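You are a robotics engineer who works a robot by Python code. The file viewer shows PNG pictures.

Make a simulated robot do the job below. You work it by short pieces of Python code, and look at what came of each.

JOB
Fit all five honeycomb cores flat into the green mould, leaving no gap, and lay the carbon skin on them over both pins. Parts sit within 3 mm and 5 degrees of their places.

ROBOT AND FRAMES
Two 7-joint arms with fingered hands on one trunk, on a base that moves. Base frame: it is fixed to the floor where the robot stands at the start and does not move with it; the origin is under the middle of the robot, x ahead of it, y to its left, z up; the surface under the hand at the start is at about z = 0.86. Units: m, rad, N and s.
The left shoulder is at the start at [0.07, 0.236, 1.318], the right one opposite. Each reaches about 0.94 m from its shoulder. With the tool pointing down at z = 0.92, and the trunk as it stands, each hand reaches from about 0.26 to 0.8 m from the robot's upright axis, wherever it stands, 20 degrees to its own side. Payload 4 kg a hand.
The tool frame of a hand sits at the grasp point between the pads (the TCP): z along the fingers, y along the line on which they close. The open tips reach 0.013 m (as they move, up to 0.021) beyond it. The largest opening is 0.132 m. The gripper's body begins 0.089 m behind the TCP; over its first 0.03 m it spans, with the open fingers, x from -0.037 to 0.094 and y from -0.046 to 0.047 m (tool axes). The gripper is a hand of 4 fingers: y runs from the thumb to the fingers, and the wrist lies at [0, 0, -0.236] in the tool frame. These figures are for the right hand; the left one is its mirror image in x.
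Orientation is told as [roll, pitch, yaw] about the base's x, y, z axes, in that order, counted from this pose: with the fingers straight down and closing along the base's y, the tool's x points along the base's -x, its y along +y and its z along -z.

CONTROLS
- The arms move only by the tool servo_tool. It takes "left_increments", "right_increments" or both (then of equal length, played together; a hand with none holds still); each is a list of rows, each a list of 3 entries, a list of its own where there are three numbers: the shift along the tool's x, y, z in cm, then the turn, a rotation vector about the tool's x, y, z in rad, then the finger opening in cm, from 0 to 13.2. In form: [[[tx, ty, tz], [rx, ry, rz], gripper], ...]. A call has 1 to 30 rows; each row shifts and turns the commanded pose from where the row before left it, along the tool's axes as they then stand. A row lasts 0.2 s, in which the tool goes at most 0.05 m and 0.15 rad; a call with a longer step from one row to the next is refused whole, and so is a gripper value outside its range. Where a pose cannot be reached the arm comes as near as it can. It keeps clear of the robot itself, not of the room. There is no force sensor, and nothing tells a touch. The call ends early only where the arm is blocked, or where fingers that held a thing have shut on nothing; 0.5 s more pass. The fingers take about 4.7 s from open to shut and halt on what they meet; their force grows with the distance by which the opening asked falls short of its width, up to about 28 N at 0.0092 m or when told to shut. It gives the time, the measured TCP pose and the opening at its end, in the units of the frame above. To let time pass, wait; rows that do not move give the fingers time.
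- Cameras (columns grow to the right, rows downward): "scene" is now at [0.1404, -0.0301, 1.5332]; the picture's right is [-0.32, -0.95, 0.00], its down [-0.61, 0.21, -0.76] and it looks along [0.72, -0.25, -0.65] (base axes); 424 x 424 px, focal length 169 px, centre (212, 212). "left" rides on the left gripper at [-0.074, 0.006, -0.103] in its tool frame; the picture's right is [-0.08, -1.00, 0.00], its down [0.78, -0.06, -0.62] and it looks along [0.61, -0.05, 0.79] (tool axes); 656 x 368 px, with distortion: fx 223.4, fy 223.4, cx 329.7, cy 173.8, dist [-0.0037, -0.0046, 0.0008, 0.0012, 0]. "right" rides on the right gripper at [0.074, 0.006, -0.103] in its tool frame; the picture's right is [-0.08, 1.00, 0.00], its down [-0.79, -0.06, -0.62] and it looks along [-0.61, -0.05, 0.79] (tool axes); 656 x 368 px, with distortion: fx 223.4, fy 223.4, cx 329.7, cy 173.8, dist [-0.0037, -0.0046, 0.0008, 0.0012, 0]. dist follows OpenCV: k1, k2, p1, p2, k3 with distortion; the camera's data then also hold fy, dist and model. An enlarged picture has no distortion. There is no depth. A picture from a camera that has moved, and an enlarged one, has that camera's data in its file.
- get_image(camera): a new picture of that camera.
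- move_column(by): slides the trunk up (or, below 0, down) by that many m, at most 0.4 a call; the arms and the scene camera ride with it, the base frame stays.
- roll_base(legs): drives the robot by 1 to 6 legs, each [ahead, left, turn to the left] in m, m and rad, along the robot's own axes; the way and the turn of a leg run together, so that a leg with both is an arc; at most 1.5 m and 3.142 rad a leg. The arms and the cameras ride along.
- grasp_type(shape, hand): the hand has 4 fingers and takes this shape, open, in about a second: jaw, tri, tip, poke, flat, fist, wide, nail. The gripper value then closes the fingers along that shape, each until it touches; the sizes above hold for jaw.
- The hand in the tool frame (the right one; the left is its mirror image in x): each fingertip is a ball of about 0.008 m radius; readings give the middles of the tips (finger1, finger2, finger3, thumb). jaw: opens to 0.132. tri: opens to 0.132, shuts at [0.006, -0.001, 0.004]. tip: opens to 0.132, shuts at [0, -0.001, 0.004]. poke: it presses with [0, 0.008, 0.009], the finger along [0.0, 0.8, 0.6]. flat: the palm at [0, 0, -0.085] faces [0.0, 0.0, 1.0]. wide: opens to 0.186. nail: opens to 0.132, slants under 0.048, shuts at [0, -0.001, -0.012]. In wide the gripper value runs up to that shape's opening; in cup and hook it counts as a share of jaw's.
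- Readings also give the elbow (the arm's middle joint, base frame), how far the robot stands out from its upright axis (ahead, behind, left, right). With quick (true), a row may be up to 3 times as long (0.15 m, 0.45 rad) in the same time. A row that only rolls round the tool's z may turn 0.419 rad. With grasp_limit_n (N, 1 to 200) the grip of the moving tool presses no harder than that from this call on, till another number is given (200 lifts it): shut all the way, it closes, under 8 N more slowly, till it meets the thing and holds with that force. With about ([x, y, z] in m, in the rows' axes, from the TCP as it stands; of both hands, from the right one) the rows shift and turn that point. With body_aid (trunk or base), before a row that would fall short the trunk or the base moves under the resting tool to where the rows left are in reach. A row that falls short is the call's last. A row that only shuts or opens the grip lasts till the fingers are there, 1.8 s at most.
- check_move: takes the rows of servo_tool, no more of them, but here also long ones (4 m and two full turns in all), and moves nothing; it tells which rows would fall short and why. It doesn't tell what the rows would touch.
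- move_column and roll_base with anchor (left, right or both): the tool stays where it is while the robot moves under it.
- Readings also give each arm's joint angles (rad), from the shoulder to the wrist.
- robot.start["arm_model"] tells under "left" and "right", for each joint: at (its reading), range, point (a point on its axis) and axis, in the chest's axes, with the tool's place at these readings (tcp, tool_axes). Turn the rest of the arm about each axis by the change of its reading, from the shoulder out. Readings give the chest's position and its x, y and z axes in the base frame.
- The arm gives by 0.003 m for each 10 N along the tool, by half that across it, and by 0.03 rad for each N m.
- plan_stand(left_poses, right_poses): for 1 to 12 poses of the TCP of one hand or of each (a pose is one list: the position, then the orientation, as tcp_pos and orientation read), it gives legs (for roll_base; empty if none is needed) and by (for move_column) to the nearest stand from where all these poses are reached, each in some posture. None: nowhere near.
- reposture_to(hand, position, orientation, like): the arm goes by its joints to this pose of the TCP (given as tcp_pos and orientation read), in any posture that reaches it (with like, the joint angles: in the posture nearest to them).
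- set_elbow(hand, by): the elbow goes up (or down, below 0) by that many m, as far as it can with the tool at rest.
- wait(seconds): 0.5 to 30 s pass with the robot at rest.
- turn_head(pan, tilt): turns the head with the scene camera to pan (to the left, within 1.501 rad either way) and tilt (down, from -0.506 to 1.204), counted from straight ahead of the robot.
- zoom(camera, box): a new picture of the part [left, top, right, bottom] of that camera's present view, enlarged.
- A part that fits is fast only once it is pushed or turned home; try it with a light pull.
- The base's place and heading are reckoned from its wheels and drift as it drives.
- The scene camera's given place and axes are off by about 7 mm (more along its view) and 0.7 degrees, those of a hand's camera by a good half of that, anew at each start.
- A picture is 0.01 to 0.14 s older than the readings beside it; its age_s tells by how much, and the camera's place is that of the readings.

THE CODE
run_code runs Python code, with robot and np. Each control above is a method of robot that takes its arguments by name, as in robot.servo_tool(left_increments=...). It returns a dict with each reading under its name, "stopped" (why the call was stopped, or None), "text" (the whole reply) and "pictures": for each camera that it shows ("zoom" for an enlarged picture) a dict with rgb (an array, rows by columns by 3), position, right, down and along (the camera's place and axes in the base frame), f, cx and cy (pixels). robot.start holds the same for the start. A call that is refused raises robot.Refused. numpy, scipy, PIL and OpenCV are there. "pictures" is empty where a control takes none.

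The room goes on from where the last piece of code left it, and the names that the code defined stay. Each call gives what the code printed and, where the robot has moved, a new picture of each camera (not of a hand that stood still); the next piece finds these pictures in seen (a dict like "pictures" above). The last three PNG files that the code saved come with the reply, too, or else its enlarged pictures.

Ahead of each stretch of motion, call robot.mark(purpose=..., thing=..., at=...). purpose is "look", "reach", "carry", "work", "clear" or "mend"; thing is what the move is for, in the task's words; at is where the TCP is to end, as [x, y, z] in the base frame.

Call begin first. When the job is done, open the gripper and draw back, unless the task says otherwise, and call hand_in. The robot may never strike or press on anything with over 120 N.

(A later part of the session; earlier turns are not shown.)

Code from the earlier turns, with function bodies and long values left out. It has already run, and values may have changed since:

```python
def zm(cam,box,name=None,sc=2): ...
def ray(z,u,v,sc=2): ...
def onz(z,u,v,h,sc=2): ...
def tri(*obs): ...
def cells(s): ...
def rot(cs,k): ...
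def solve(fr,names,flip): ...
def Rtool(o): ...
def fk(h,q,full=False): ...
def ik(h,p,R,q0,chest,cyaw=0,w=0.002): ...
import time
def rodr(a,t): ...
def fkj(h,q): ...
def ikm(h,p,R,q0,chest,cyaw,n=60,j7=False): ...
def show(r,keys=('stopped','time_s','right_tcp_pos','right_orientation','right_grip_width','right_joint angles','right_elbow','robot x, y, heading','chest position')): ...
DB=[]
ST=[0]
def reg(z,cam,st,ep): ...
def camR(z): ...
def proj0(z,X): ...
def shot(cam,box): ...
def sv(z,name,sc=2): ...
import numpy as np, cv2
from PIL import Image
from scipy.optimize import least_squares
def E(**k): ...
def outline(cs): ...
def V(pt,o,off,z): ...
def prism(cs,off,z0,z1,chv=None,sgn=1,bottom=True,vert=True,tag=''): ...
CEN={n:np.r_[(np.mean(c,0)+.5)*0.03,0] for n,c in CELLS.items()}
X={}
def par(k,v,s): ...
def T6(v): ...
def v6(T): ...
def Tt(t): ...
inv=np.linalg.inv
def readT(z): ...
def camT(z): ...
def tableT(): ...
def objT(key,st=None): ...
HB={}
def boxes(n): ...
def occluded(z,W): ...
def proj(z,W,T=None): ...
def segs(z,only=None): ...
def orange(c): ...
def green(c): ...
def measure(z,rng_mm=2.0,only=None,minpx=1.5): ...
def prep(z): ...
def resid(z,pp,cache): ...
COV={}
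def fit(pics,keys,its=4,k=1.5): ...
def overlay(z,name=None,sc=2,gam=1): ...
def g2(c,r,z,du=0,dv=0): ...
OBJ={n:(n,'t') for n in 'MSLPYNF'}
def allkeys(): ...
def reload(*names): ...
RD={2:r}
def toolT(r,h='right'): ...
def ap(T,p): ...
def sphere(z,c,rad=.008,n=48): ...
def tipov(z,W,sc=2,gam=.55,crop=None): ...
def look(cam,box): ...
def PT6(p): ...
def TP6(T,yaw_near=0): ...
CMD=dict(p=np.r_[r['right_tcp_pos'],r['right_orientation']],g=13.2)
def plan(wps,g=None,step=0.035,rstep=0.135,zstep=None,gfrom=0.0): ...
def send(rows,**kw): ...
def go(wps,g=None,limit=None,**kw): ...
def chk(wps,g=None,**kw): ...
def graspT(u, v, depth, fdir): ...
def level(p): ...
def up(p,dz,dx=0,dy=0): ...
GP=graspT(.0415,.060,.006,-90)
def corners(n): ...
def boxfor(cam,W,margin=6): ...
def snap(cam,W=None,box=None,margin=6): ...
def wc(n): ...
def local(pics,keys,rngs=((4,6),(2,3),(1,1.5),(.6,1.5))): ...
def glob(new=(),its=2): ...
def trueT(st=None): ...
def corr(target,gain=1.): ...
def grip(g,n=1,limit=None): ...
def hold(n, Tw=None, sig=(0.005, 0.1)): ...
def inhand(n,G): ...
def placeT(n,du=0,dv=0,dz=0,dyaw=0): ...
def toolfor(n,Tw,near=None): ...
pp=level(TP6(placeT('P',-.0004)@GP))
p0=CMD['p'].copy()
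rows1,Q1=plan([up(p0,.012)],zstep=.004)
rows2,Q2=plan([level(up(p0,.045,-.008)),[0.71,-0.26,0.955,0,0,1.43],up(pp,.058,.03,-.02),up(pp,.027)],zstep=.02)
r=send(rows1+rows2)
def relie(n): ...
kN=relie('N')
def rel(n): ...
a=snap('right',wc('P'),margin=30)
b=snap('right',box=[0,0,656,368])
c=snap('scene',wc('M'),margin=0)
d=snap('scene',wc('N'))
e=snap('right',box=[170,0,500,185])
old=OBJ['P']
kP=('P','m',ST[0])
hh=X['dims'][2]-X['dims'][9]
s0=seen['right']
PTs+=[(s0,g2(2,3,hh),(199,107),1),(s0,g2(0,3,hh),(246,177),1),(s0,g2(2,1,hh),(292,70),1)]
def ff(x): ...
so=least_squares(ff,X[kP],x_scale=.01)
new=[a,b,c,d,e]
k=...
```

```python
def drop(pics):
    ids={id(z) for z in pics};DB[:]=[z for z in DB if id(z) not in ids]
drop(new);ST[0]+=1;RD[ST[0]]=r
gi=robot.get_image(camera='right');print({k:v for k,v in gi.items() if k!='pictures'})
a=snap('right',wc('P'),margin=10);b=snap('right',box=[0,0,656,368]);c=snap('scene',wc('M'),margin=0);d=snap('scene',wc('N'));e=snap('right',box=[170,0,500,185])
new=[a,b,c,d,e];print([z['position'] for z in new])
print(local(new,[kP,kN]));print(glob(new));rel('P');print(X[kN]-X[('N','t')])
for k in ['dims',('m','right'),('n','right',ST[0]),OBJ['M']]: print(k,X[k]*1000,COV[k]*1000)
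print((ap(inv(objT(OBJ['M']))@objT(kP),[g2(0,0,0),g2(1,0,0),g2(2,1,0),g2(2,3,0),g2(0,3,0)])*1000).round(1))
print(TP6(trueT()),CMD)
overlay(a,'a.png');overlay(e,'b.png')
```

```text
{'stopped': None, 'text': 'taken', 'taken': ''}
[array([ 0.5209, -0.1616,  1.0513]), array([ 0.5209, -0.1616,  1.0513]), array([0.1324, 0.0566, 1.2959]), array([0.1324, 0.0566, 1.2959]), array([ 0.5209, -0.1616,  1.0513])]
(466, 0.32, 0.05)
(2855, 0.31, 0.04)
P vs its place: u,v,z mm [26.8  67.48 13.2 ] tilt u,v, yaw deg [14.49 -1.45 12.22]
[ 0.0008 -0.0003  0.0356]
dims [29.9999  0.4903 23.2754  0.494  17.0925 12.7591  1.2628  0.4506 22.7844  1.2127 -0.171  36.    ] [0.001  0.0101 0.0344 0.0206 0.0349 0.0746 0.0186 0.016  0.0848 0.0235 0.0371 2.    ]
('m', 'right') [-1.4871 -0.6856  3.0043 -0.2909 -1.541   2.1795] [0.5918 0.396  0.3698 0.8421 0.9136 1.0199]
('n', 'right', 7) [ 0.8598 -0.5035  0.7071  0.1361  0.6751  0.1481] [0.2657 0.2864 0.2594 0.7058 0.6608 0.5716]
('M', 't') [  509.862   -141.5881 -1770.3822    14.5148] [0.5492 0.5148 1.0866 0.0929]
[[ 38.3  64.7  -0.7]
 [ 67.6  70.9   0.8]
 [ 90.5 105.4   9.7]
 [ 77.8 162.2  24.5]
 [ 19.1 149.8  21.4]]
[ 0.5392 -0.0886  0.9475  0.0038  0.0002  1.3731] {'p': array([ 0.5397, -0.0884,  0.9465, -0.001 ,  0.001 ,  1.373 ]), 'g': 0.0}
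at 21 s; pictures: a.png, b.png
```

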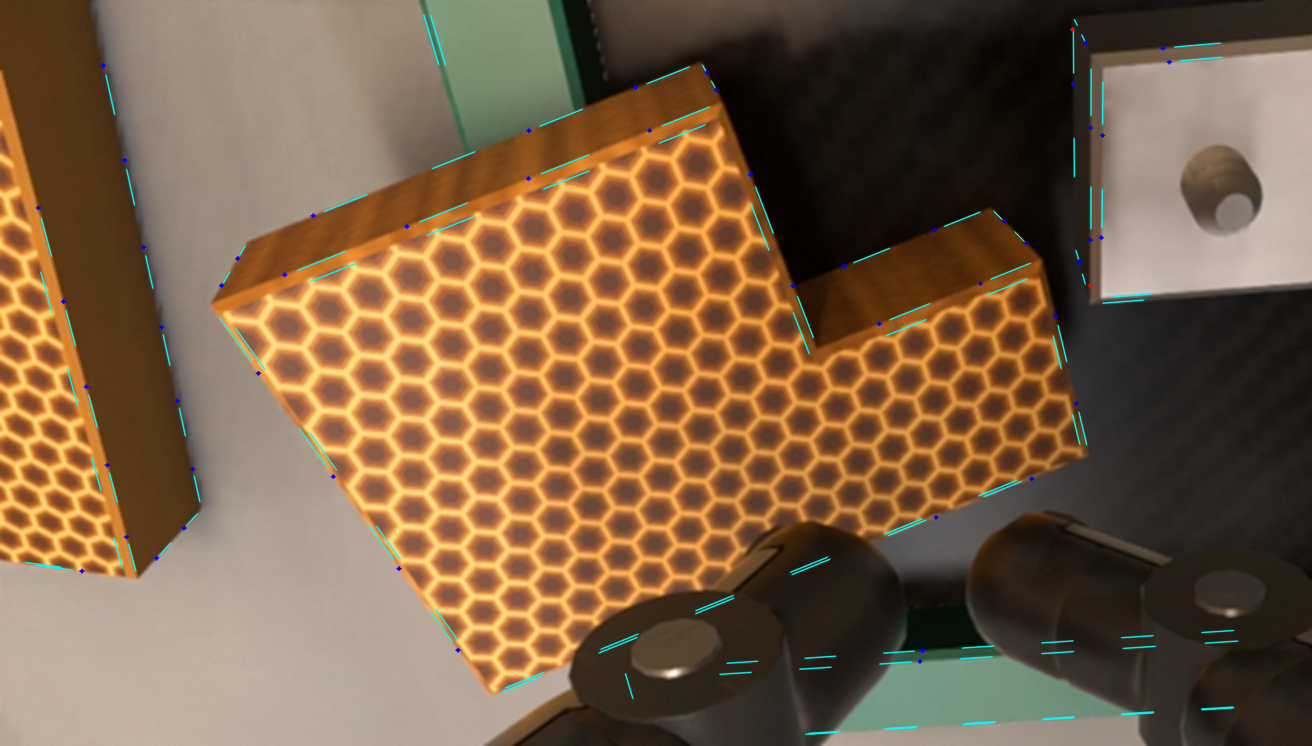

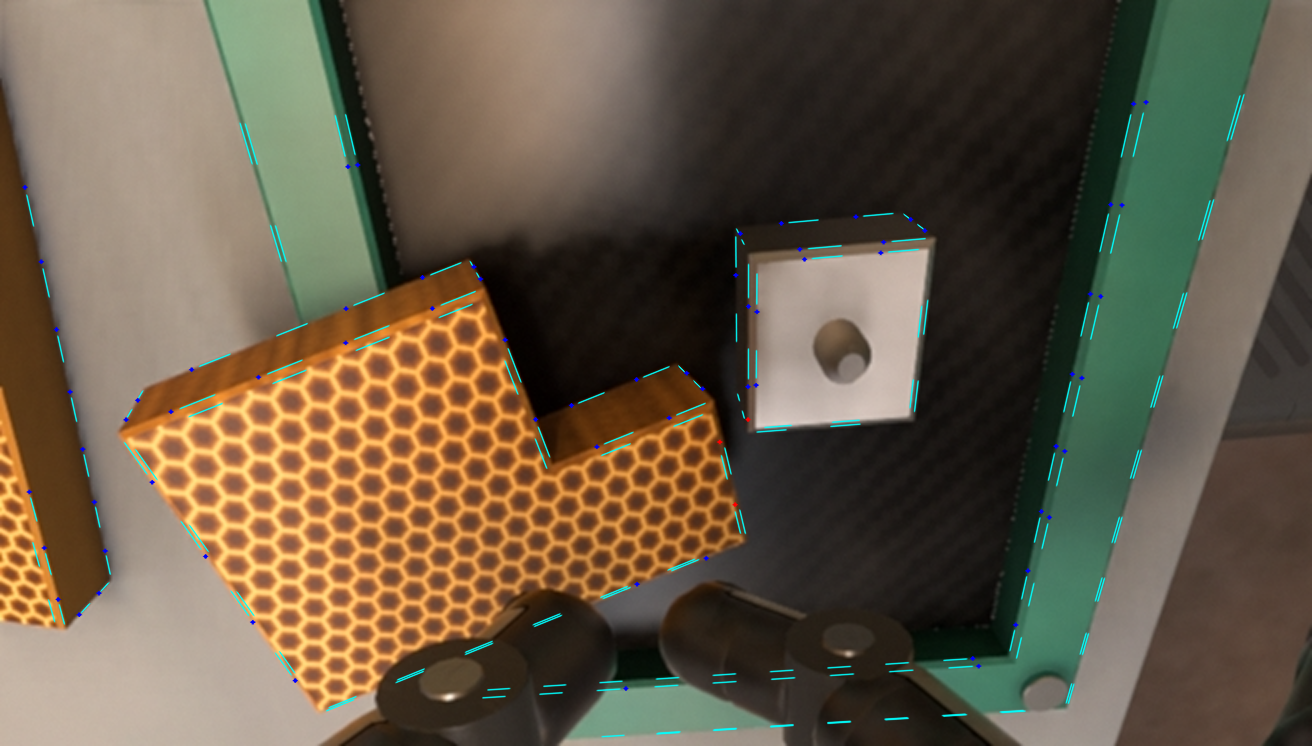

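```python
GP=graspT(.030,.063,.009,180)
Tg=objT(OBJ['P'])@GP;gp=TP6(Tg);pre=TP6(Tg@Tt([0,0,-.028]));print(gp,pre)
mid=(pre+CMD['p'])/2;mid[2]=.951
chk([mid,pre,gp],7.2)
robot.mark(purpose='mend',thing='P-shaped honeycomb core',at=gp[:3].tolist())
r=robot.grasp_type(shape='jaw',hand='right');CMD['g']=13.2;show(r)
r=go([mid,pre],7.2);print(r['right_fingertips'])
def settle():
    time.sleep(0.6);robot.get_image(camera='right')
a=snap('right',wc('P'),margin=10);b=snap('right',box=[0,0,656,368]);c=snap('scene',wc('M'),margin=0)
new=[a,b,c];print([z['position'] for z in new]);print(local(new,[]));print(glob(new));rel('P')
print('tool off the grasp (tool axes)',v6(inv(objT(OBJ['P'])@GP)@trueT())*1000)
overlay(a,'a.png');overlay(c,'b.png')
```

```text
[ 0.5842 -0.1048  0.909  -0.0531 -0.2484  0.0214] [ 0.5773 -0.1035  0.9361 -0.0531 -0.2484  0.0214]
13 every row is in reach
right fingertips at the last pose, as now bent (base frame): [[0.559, -0.008, 0.906], [0.585, -0.097, 0.903], [0.603, -0.003, 0.919], [0.585, -0.119, 0.907]]
{'stopped': None, 'time_s': 22.4, 'right_tcp_pos': [0.5399, -0.0884, 0.9462], 'right_orientation': [0.003, 0.0, 1.375], 'right_grip_width': 0.1314, 'right_joint angles': [0.173, 2.302, -0.045, 2.21, -1.206, 0.658, -0.096], 'right_elbow': [0.3333, -0.2998, 1.3049], 'robot x, y, heading': [0.007, 0.0721, 0.6], 'chest position': [0.0073, 0.0735, 1.0729]}
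st 8 rows 12 stopped None t 25.2 tcp [ 0.5771 -0.1036  0.9353 -0.054  -0.244   0.024 ] err mm/mrad [-0.2 -0.1 -0.8 -0.9  4.4  2.6] grip 0.0727 q [0.243, 2.25, -0.086, 2.302, -1.213, 0.354, 1.312] elbow [0.3329, -0.3192, 1.2907] chest z 1.0727
[[0.0225, 0.0443, 0.0055], [-0.0002, 0.0438, 0.0048], [-0.023, 0.0442, 0.0047], [-0.0007, -0.0462, 0.0039]]
[array([ 0.4793, -0.0955,  1.0176]), array([ 0.4793, -0.0955,  1.0176]), array([0.1325, 0.0565, 1.2957])]
(310, 0.37, 0.05)
(3164, 0.32, 0.04)
P vs its place: u,v,z mm [26.76 67.46 13.16] tilt u,v, yaw deg [14.38 -1.5  12.23]
tool off the grasp (tool axes) [  0.7772  -0.2381 -28.6981   1.5381   1.1691   0.7744]
at 25 s; pictures: scene, right, a.png, b.png
```

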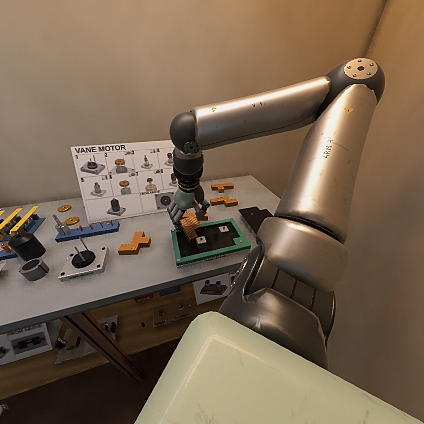

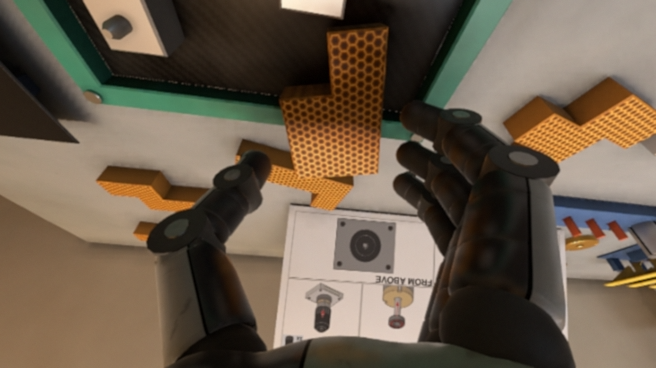

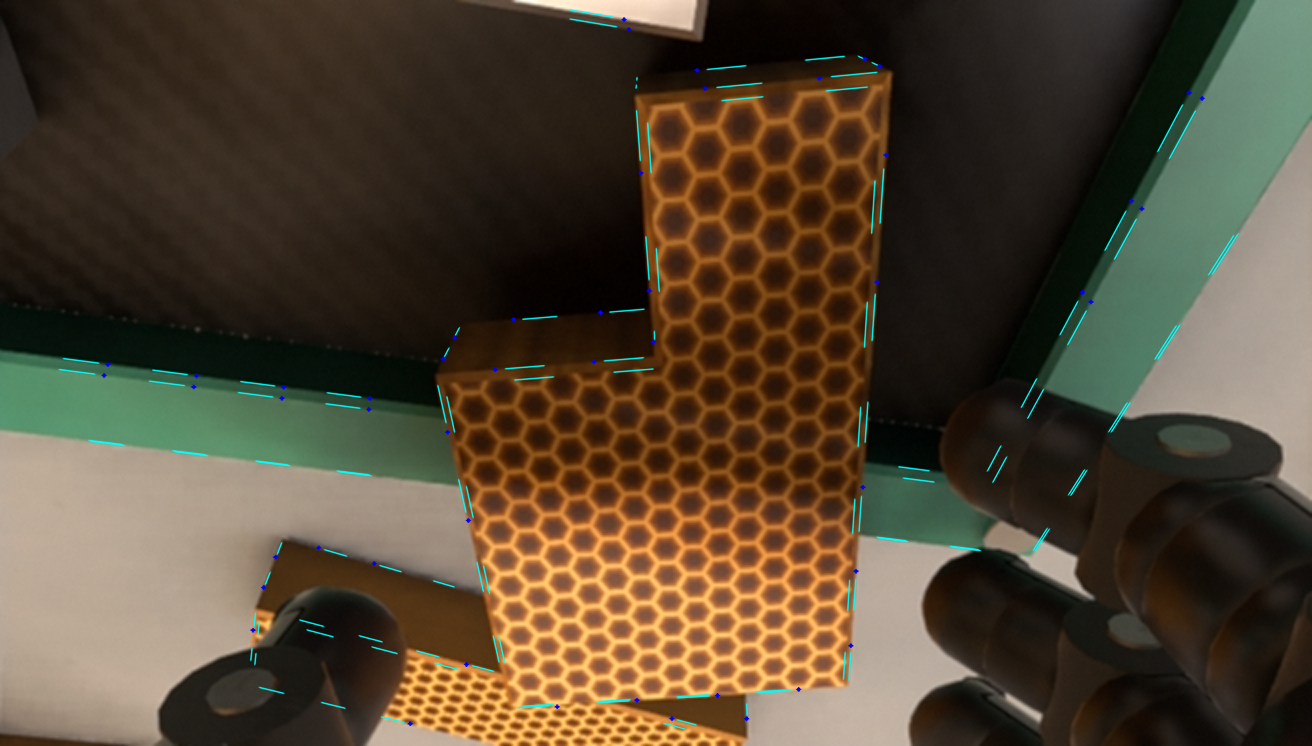

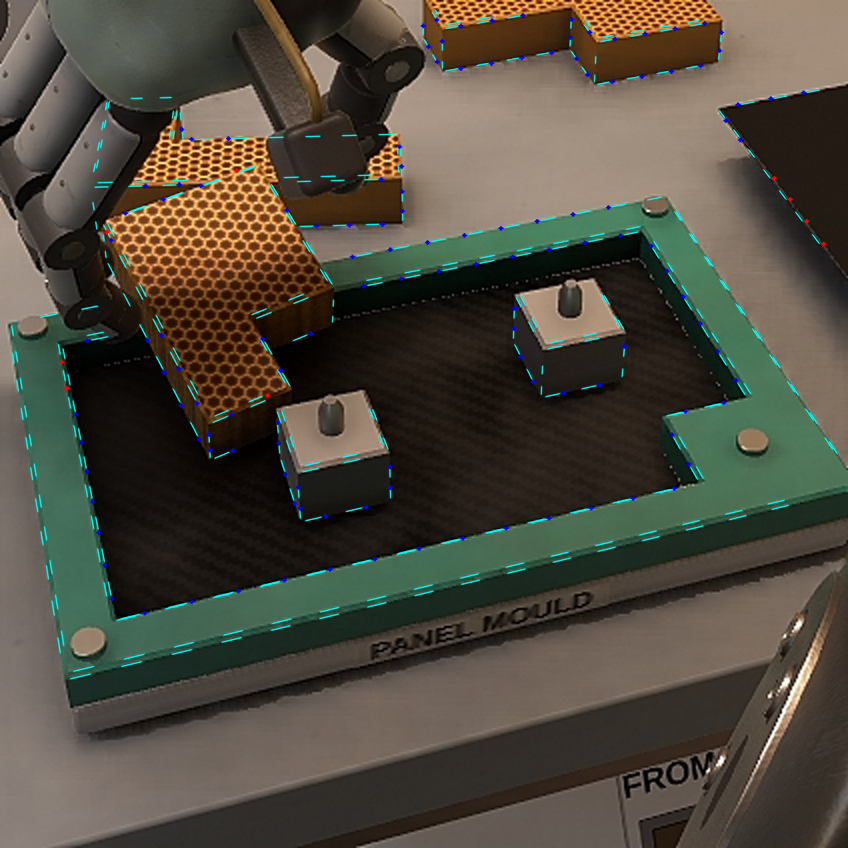

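```python
gp=TP6(objT(OBJ['P'])@GP)
r=go([corr(gp,.5)],6.8,zstep=.02)
r=grip(0,1,10)
k=hold('P')
a=snap('right',wc('P'),margin=14);b=snap('right',box=[0,0,656,368]);c=snap('scene',wc('M'),margin=0)
new=[a,b,c];print([z['position'] for z in new])
print(local(new,[k],((6,10),(4,6),(2,3),(1,1.5),(.6,1.5))));inhand('P',GP);rel('P')
overlay(a,'a.png',gam=.7);overlay(c,'b.png')
```

```text
st 9 rows 3 stopped None t 26.2 tcp [ 0.5854 -0.1058  0.9087 -0.055  -0.245   0.026 ] err mm/mrad [ 0.6 -1.  -0.  -2.3  3.   3.9] grip 0.0675 q [0.197, 2.206, -0.119, 2.299, -1.187, 0.272, 1.311] elbow [0.3486, -0.3207, 1.2807] chest z 1.0727
st 10 grip 0.0545 None t 27.5 [0.585, -0.1061, 0.909] [[0.023, 0.0363, 0.0052], [0.0005, 0.0352, 0.0051], [-0.0226, 0.0348, 0.0043], [0.0005, -0.0371, 0.0039]]
[array([ 0.4872, -0.0979,  0.9903]), array([ 0.4872, -0.0979,  0.9903]), array([0.1325, 0.0565, 1.2957])]
(302, 0.27, 0.05)
tool vs planned grasp mm [-0.22  1.17  0.  ] deg [-0.01  0.03 -0.88]
tips in part frame mm [[-7.1, 39.7, 14.1], [-6.4, 62.2, 14.2], [-6.3, 85.3, 15.0], [65.9, 63.3, 15.4]]
P vs its place: u,v,z mm [28.43 67.37 13.43] tilt u,v, yaw deg [14.4  -1.45 11.43]
at 28 s; pictures: scene, right, a.png, b.png
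```

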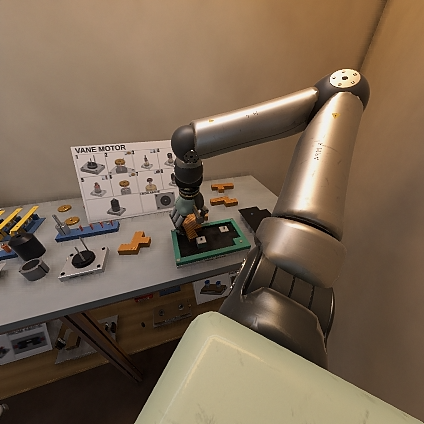

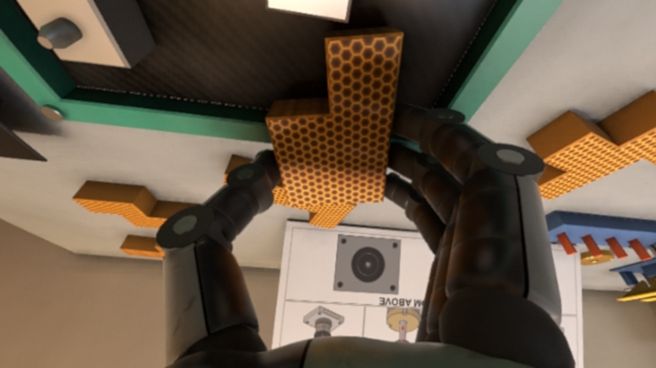

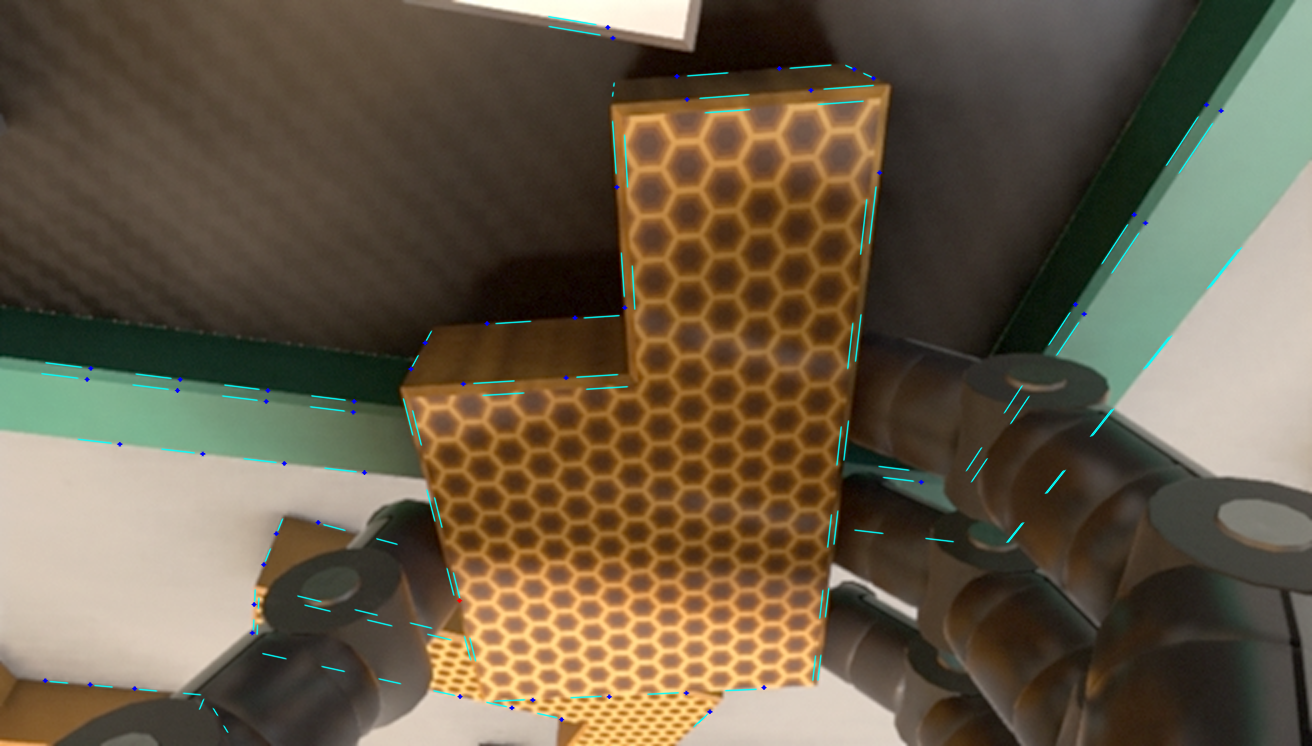

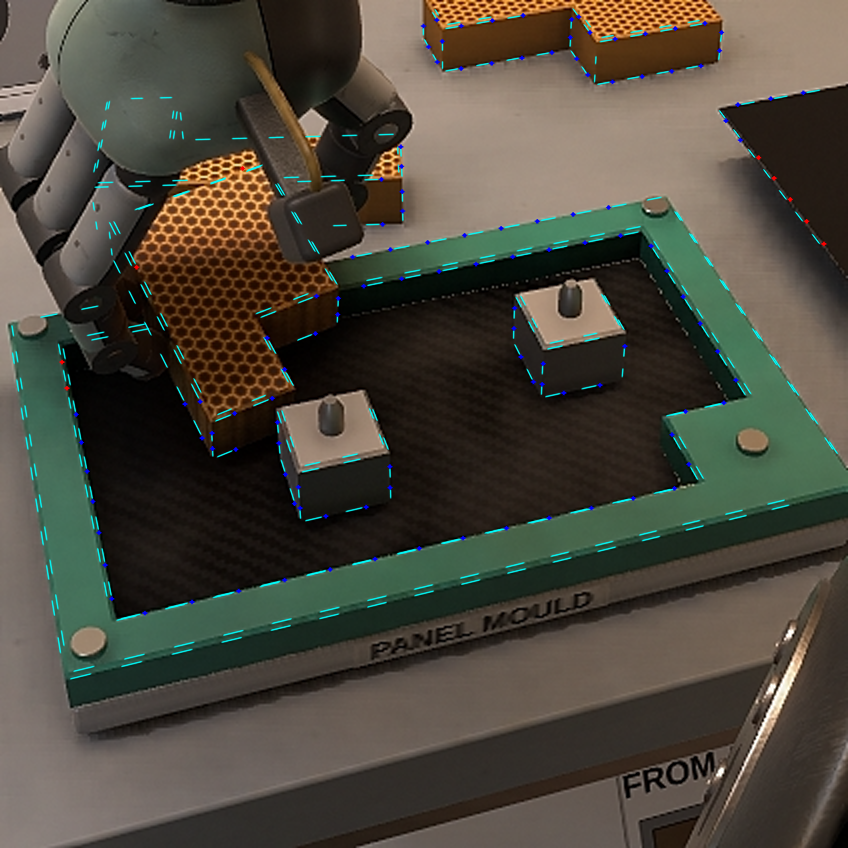

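```python
glob(new,1)
pp=toolfor('P',placeT('P',0,.0075,.008))
robot.mark(purpose='carry',thing='P-shaped honeycomb core',at=pp[:3].tolist())
w1=toolfor('P',placeT('P',.022,.062,.026,.14));w1[3:5]=CMD['p'][3:5]*.5
r=go([w1,toolfor('P',placeT('P',.004,.035,.028,.03)),toolfor('P',placeT('P',0,.0075,.0255))],step=.025,rstep=.1)
def observe(n,G=None,rngs=((5,8),(3,4),(2,3),(1,1.5),(.6,1.5)),margin=25,extra=(),ov=True):
    global new
    k=hold(n)
    new=[snap('right',wc(n),margin=margin),snap('right',box=[0,0,656,368]),snap('scene',wc('M'),margin=0)]+[snap('right',box=bx) for bx in extra]
    ps=np.array([z['position'] for z in new if z['cam']=='right'])
    if np.ptp(ps,axis=0).max()>0: print('camera readings differ',ps)
    print(local(new,[k],rngs),'sd',(COV[k]*1000).round(2))
    if G is not None: inhand(n,G)
    if ov: overlay(new[0],'a.png',gam=.7);overlay(new[2],'b.png',gam=.8)
    return rel(n)
observe('P',GP)
```

```text
st 11 rows 6 stopped None t 29.2 tcp [ 0.5345 -0.07    0.9195  0.002   0.004  -0.184 ] err mm/mrad [-1.5 -0.4  0.5  2.5  6.  -0.2] grip 0.0544 q [0.091, 2.211, 0.044, 2.25, -1.232, 0.572, 1.546] elbow [0.3626, -0.306, 1.2842] chest z 1.0727
(342, 0.34, 0.04) sd [0.07 0.04 0.07 1.41 2.9  1.04]
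tool vs planned grasp mm [-0.39  1.23 -0.26] deg [ 0.42 -0.31 -0.72]
tips in part frame mm [[-5.7, 39.8, 14.1], [-6.4, 62.5, 14.2], [-6.3, 85.6, 15.1], [65.9, 63.4, 15.9]]
P vs its place: u,v,z mm [-0.03  7.74 26.61] tilt u,v, yaw deg [-0.42  0.43  0.09]
at 29 s; pictures: scene, right, a.png, b.png
```

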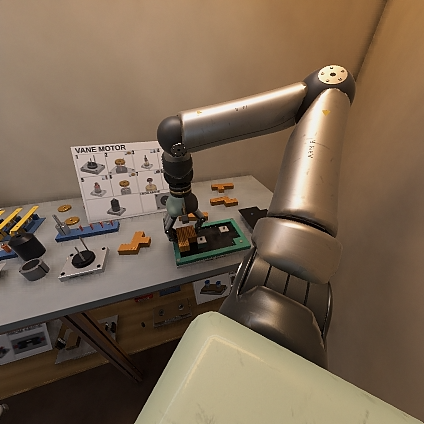

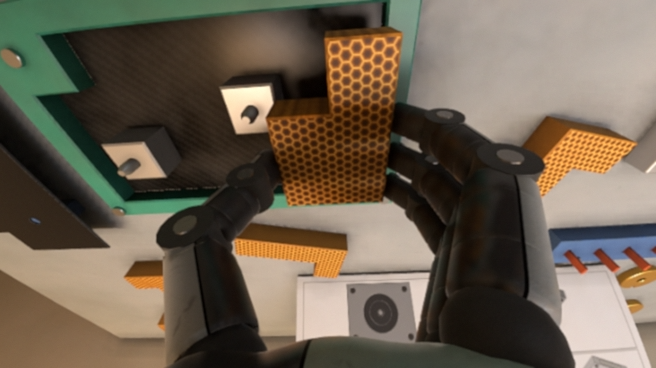

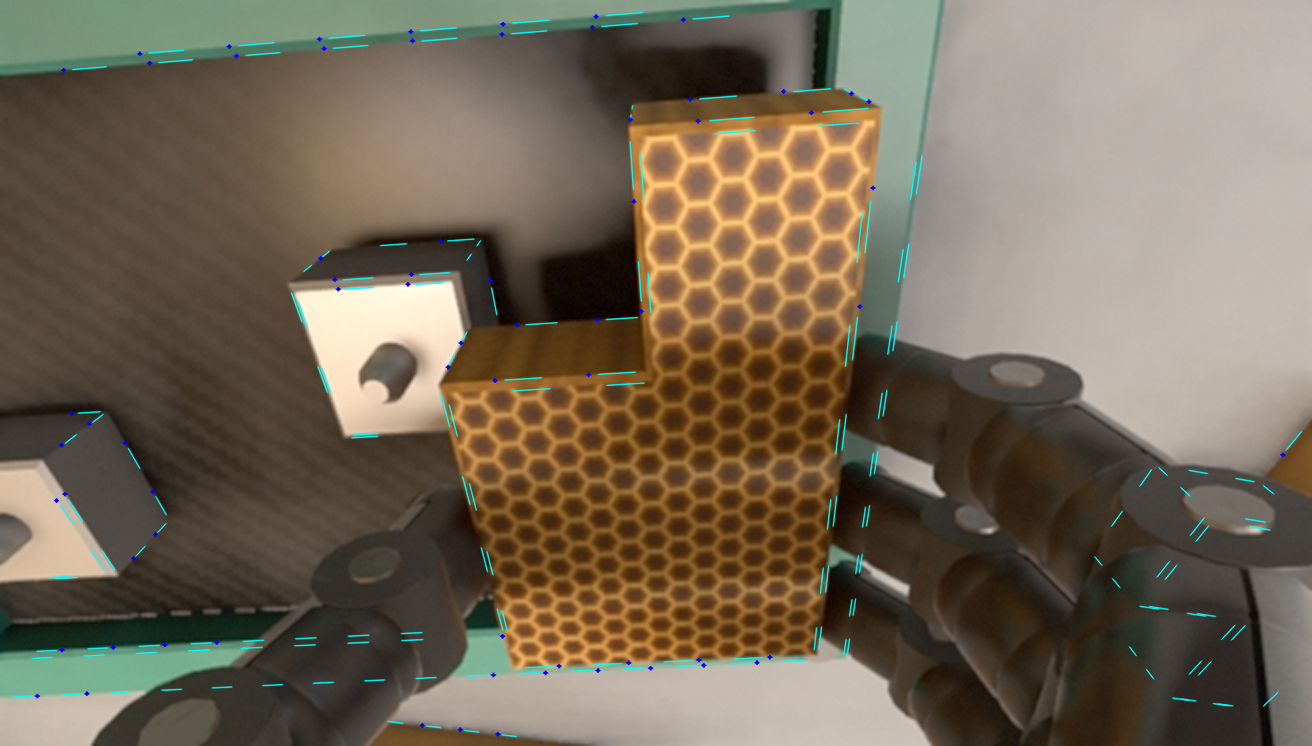

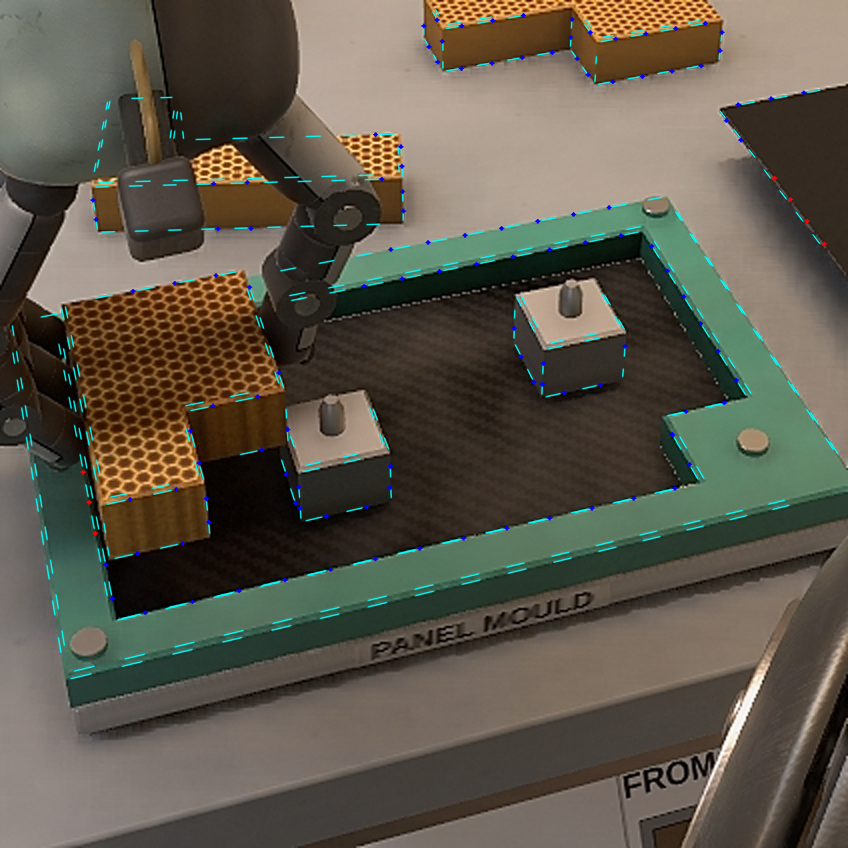

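```python
def goto(n,du,dv,dz,dyaw=0,**kw):
    t=corr(toolfor(n,placeT(n,du,dv,dz,dyaw)))
    w=t.copy();w[2]=CMD['p'][2]+(t[2]-CMD['p'][2])*.15
    return go([w,t],**kw)
r=goto('P',0,.0075,.008,zstep=.006)
observe('P',GP)
Wt=ap(trueT(),r['right_fingertips']);print((ap(inv(objT(OBJ['M'])),Wt)*1000).round(1))
t3=look('scene',[150,200,221,271]);Image.fromarray(tipov(t3,Wt,4,crop=(60,100,330,330))).save('c.png')
```

```text
st 12 rows 5 stopped None t 30.5 tcp [ 0.536  -0.0691  0.902  -0.008  -0.006  -0.185 ] err mm/mrad [0.3 0.3 1.5 0.1 3.1 0.3] grip 0.0544 q [0.058, 2.196, 0.037, 2.269, -1.215, 0.518, 1.569] elbow [0.3711, -0.3039, 1.2785] chest z 1.0728
(345, 0.33, 0.06) sd [0.07 0.05 0.07 1.42 2.92 1.  ]
tool vs planned grasp mm [-0.48  1.55  0.19] deg [ 0.38 -0.27 -0.84]
tips in part frame mm [[-6.0, 39.8, 13.6], [-6.7, 62.5, 13.8], [-5.8, 86.9, 14.0], [65.6, 63.5, 15.4]]
P vs its place: u,v,z mm [ 0.5   7.89 10.12] tilt u,v, yaw deg [ 0.17 -0.16 -0.11]
[[-5.5 47.7 23.6]
 [-6.2 70.4 23.8]
 [-5.2 94.8 24.1]
 [66.1 71.3 25.7]]
at 31 s; pictures: scene, right, a.png, b.png, c.png
```

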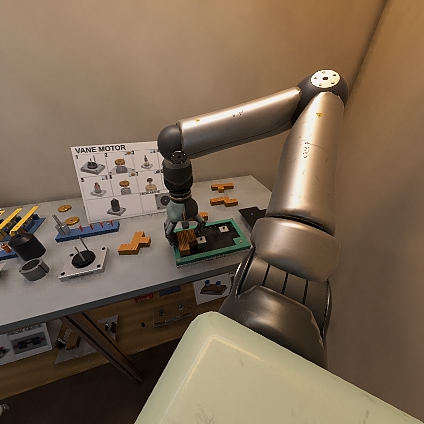

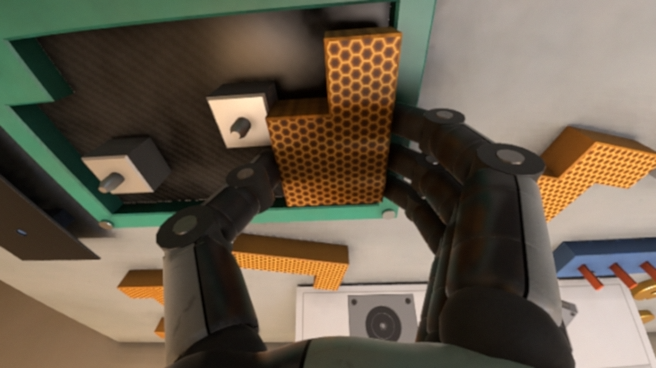

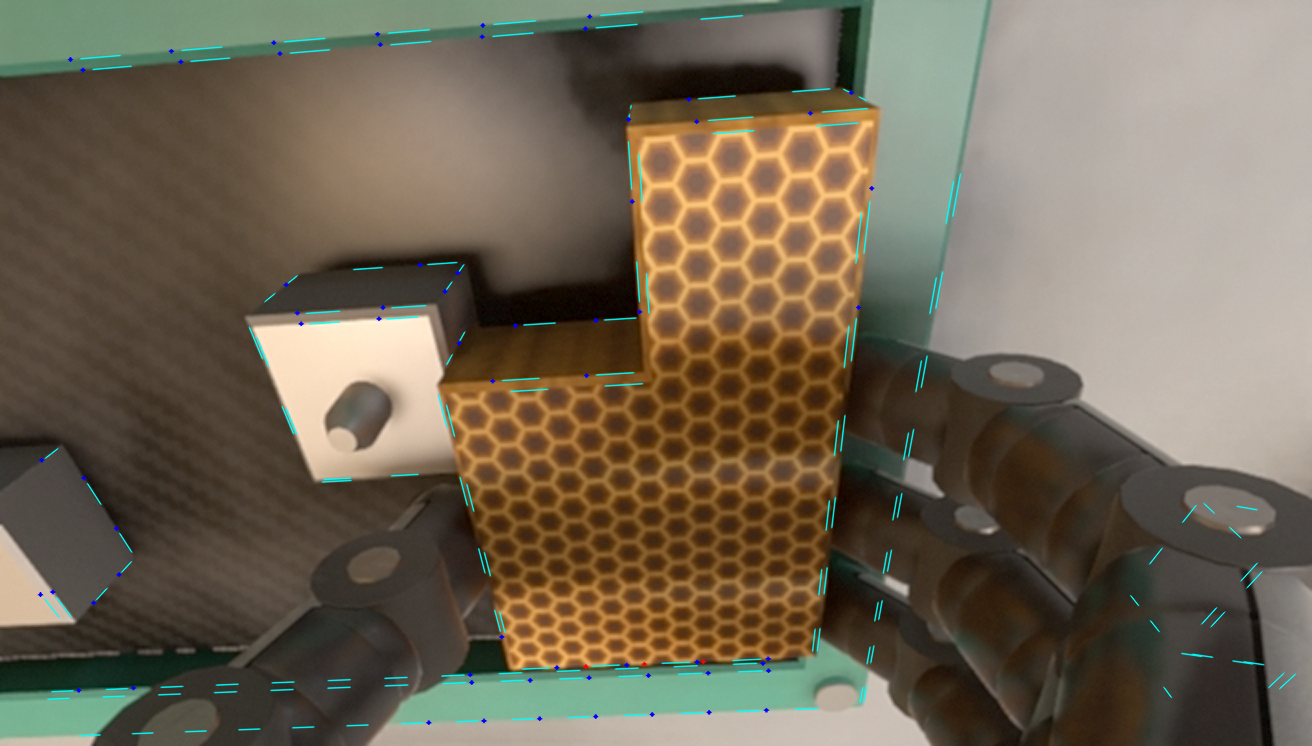

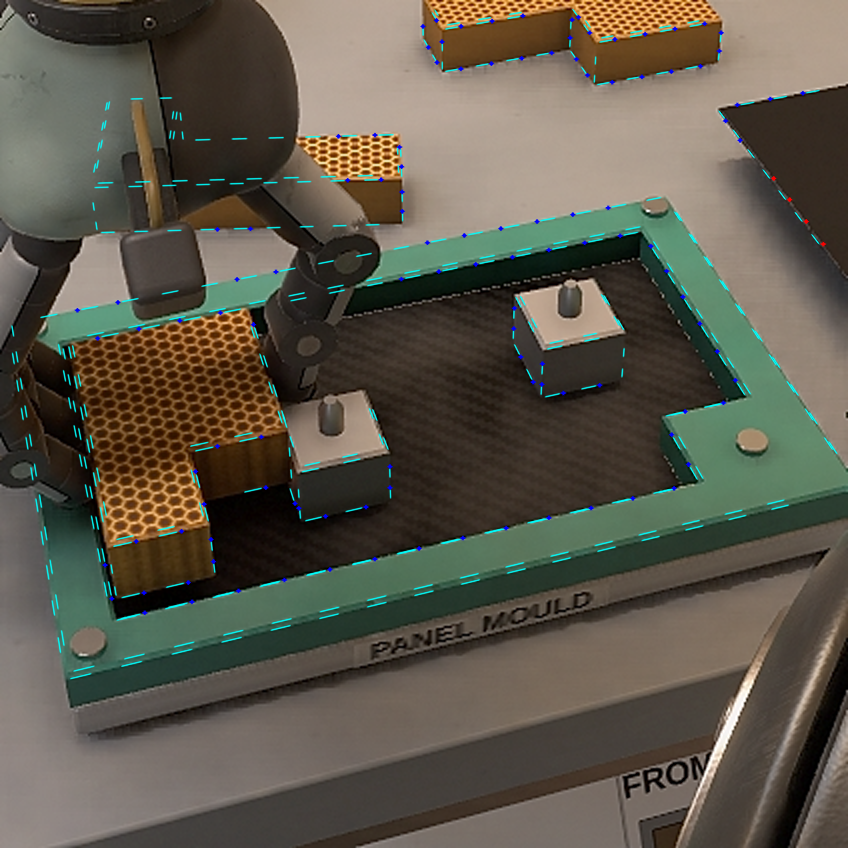

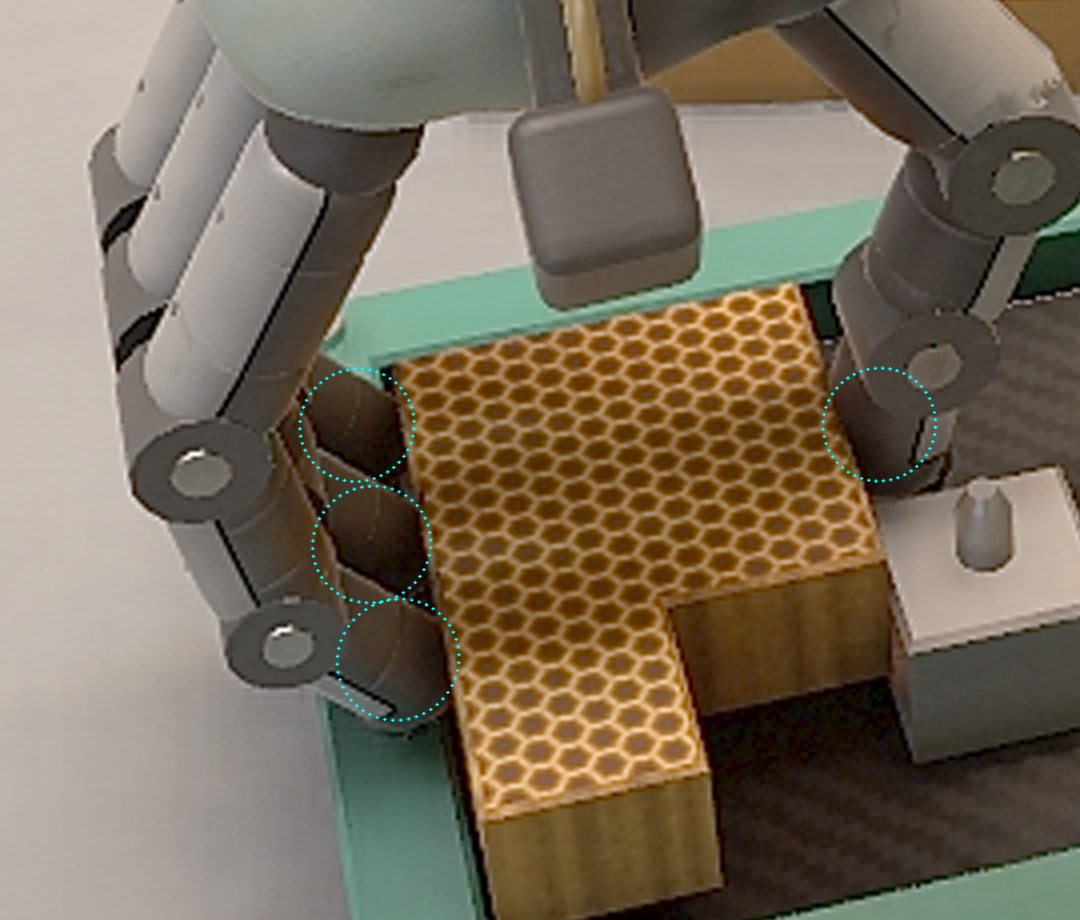

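```python
glob(new,1)
def release(n,g,dz=-.0015,du=0,dv=0):
    M=objT(OBJ['M']);t=CMD['p'].copy();t[:3]+=M[:3,:3]@[du,dv,dz]
    d=rel(n);rows,Q=plan([t]);rows=[[np.sum([q[0] for q in rows],0).tolist(),[0,0,0],rows[0][2]]] if (dz or du or dv) else []
    r=send(rows+[[[0,0,0],[0,0,0],float(g)]]);CMD['p']=t;print('st',ST[0],r['stopped'],r['time_s'],r['right_tcp_pos'],r['right_grip_width'],r['right_fingertips'])
    k=(n,'m',ST[0]);par(k,[d[0],d[1],0,0,0,d[5]],np.array([.01,.01,.01,.2,.2,.2]));OBJ[n]=k;return r
def survey(ns,rngs=((4,6),(2,3),(1,1.5),(.6,1.5)),margin=25,renew=False,fitns=None,extra=()):
    global new
    if renew:
        for n in ns:
            k=(n,'m',ST[0]);par(k,X[OBJ[n]].copy(),np.array([.01,.01,.01,.2,.2,.2]));OBJ[n]=k
    new=[snap('right',np.vstack([wc(n) for n in ns]),margin=margin),snap('right',box=[0,0,656,368]),snap('scene',wc('M'),margin=0)]+[snap('right',box=bx) for bx in extra]
    print(local(new,[OBJ[n] for n in (ns if fitns is None else fitns)],rngs))
    for n in ns:
        if OBJ[n][1]=='m': rel(n)
    overlay(new[0],'a.png',gam=.7);overlay(new[2],'b.png',gam=.8)
r=release('P',6.8,du=-.0003)
survey('P')
```

```text
P vs its place: u,v,z mm [ 0.52  7.91 10.11] tilt u,v, yaw deg [ 0.16 -0.14 -0.1 ]
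st 13 None 32.4 [0.5354, -0.0677, 0.9028] 0.0694 [[0.0229, 0.0434, 0.0045], [0.0004, 0.0445, 0.0051], [-0.0233, 0.0435, 0.0049], [-0.0001, -0.0442, 0.0021]]
(344, 0.35, 0.06)
P vs its place: u,v,z mm [0.39 7.86 0.07] tilt u,v, yaw deg [ 0.32  0.25 -0.32]
at 32 s; pictures: scene, right, a.png, b.png
```

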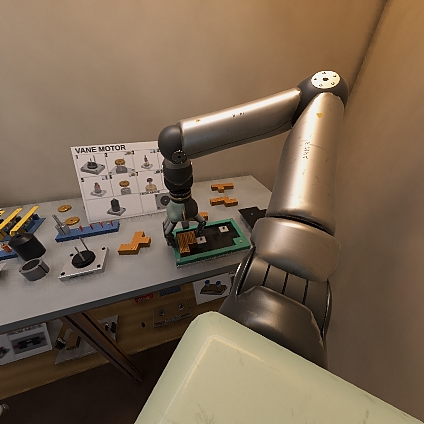

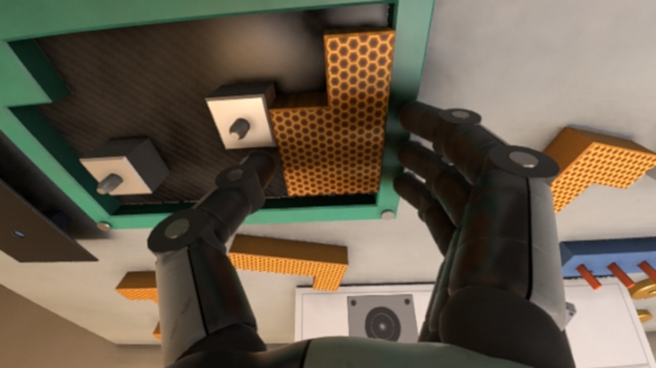

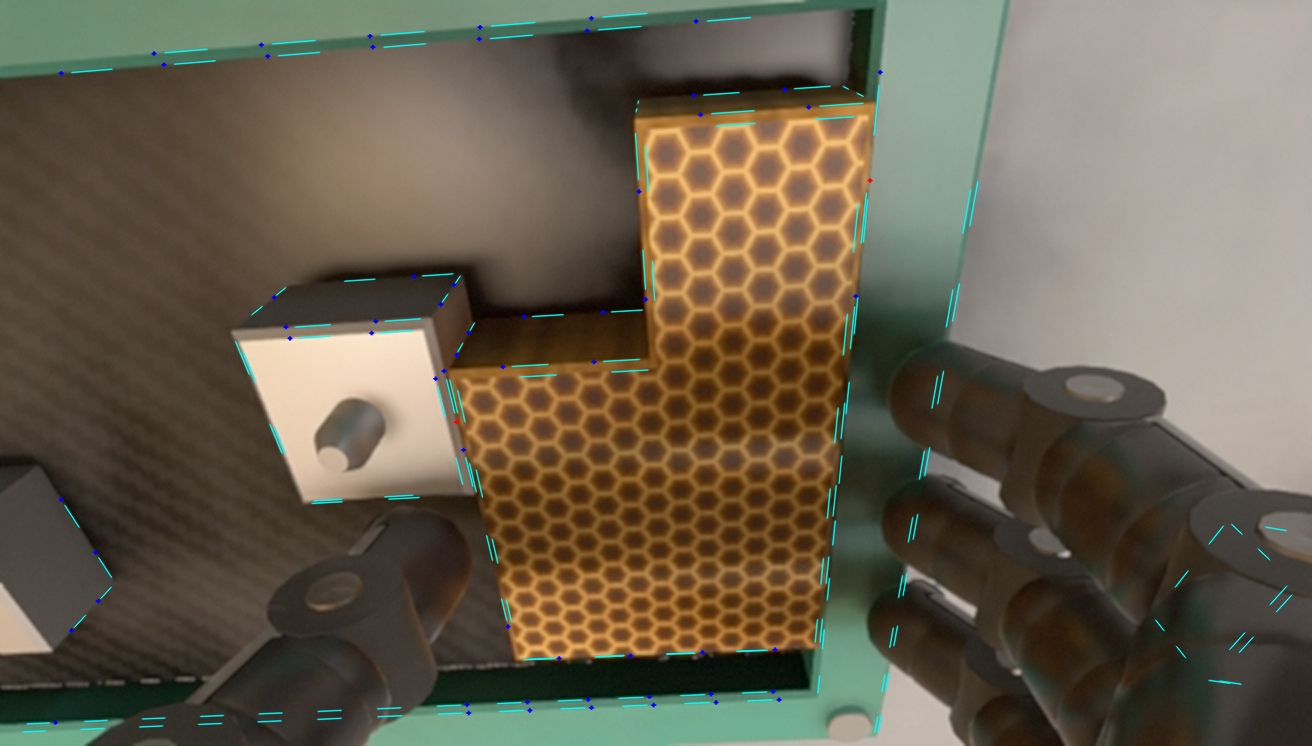

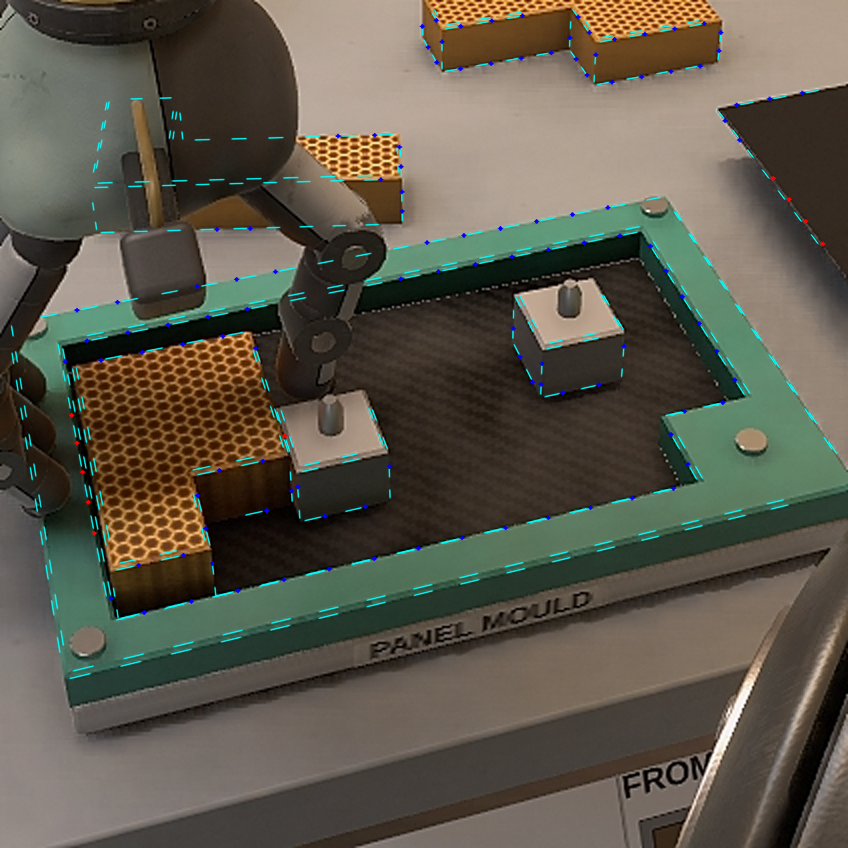

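```python
glob(new,1)
def tipsM(): return (ap(inv(objT(OBJ['M']))@trueT(),RD[ST[0]]['right_fingertips'])*1000).round(1)
print(tipsM(), 'true-cmd',(TP6(trueT())-CMD['p'])*1000)
def mpose(u,v,z,fdir,tip=(0,0,0)):
    # tool pose that puts the tool point 'tip' at (u,v,z) mm of the mould
    T=graspT(0,0,0,fdir);T[:3,3]=np.array([u,v,z])/1000;return TP6(objT(OBJ['M'])@T@Tt(-np.array(tip)),CMD['p'][5])
th=(0,-.045,.004)
end=mpose(27,100.5,19,180,th)
robot.mark(purpose='work',thing='P-shaped honeycomb core',at=end[:3].tolist())
r=go([mpose(73,98,29,180,th),mpose(50,111,29,180,th),mpose(30,110.5,26,180,th),mpose(28,109,19,180,th),end],step=.014,zstep=.006)
X[OBJ['P']]=X[OBJ['P']].copy();kold=OBJ['P'];k=('P','m',ST[0]);par(k,X[kold]*[1,.25,1,1,1,1],np.array([.01,.01,.01,.2,.2,.2]));OBJ['P']=k
survey('P');print(tipsM(), 'true-cmd',(TP6(trueT())-CMD['p'])*1000)
```

```text
[[-14.5  47.5  24.2]
 [-15.9  70.   23.7]
 [-15.2  93.7  24. ]
 [ 72.8  71.8  27. ]] true-cmd [ 0.3601 -0.312   4.0591  4.5764  4.8043  0.1064]
st 14 rows 9 stopped None t 34.8 tcp [ 0.5746 -0.0285  0.8985 -0.002  -0.001  -0.196 ] err mm/mrad [ 0.4  1.1  1.5 -2.2 -1.   3.7] grip 0.0683 q [-0.187, 2.262, 0.187, 2.124, -1.133, 0.534, 1.602] elbow [0.4008, -0.2595, 1.29] chest z 1.0727
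(307, 0.41, 0.11)
P vs its place: u,v,z mm [ 0.85  1.96 -0.31] tilt u,v, yaw deg [ 0.2  -0.25  0.33]
[[-59.3  78.4  19. ]
 [-58.9 101.3  19.5]
 [-58.9 123.7  19.3]
 [ 27.4 101.6  22.2]] true-cmd [ 0.5232 -1.3078  1.2582 -0.0152 -1.0839  4.6231]
at 35 s; pictures: scene, right, a.png, b.png
```

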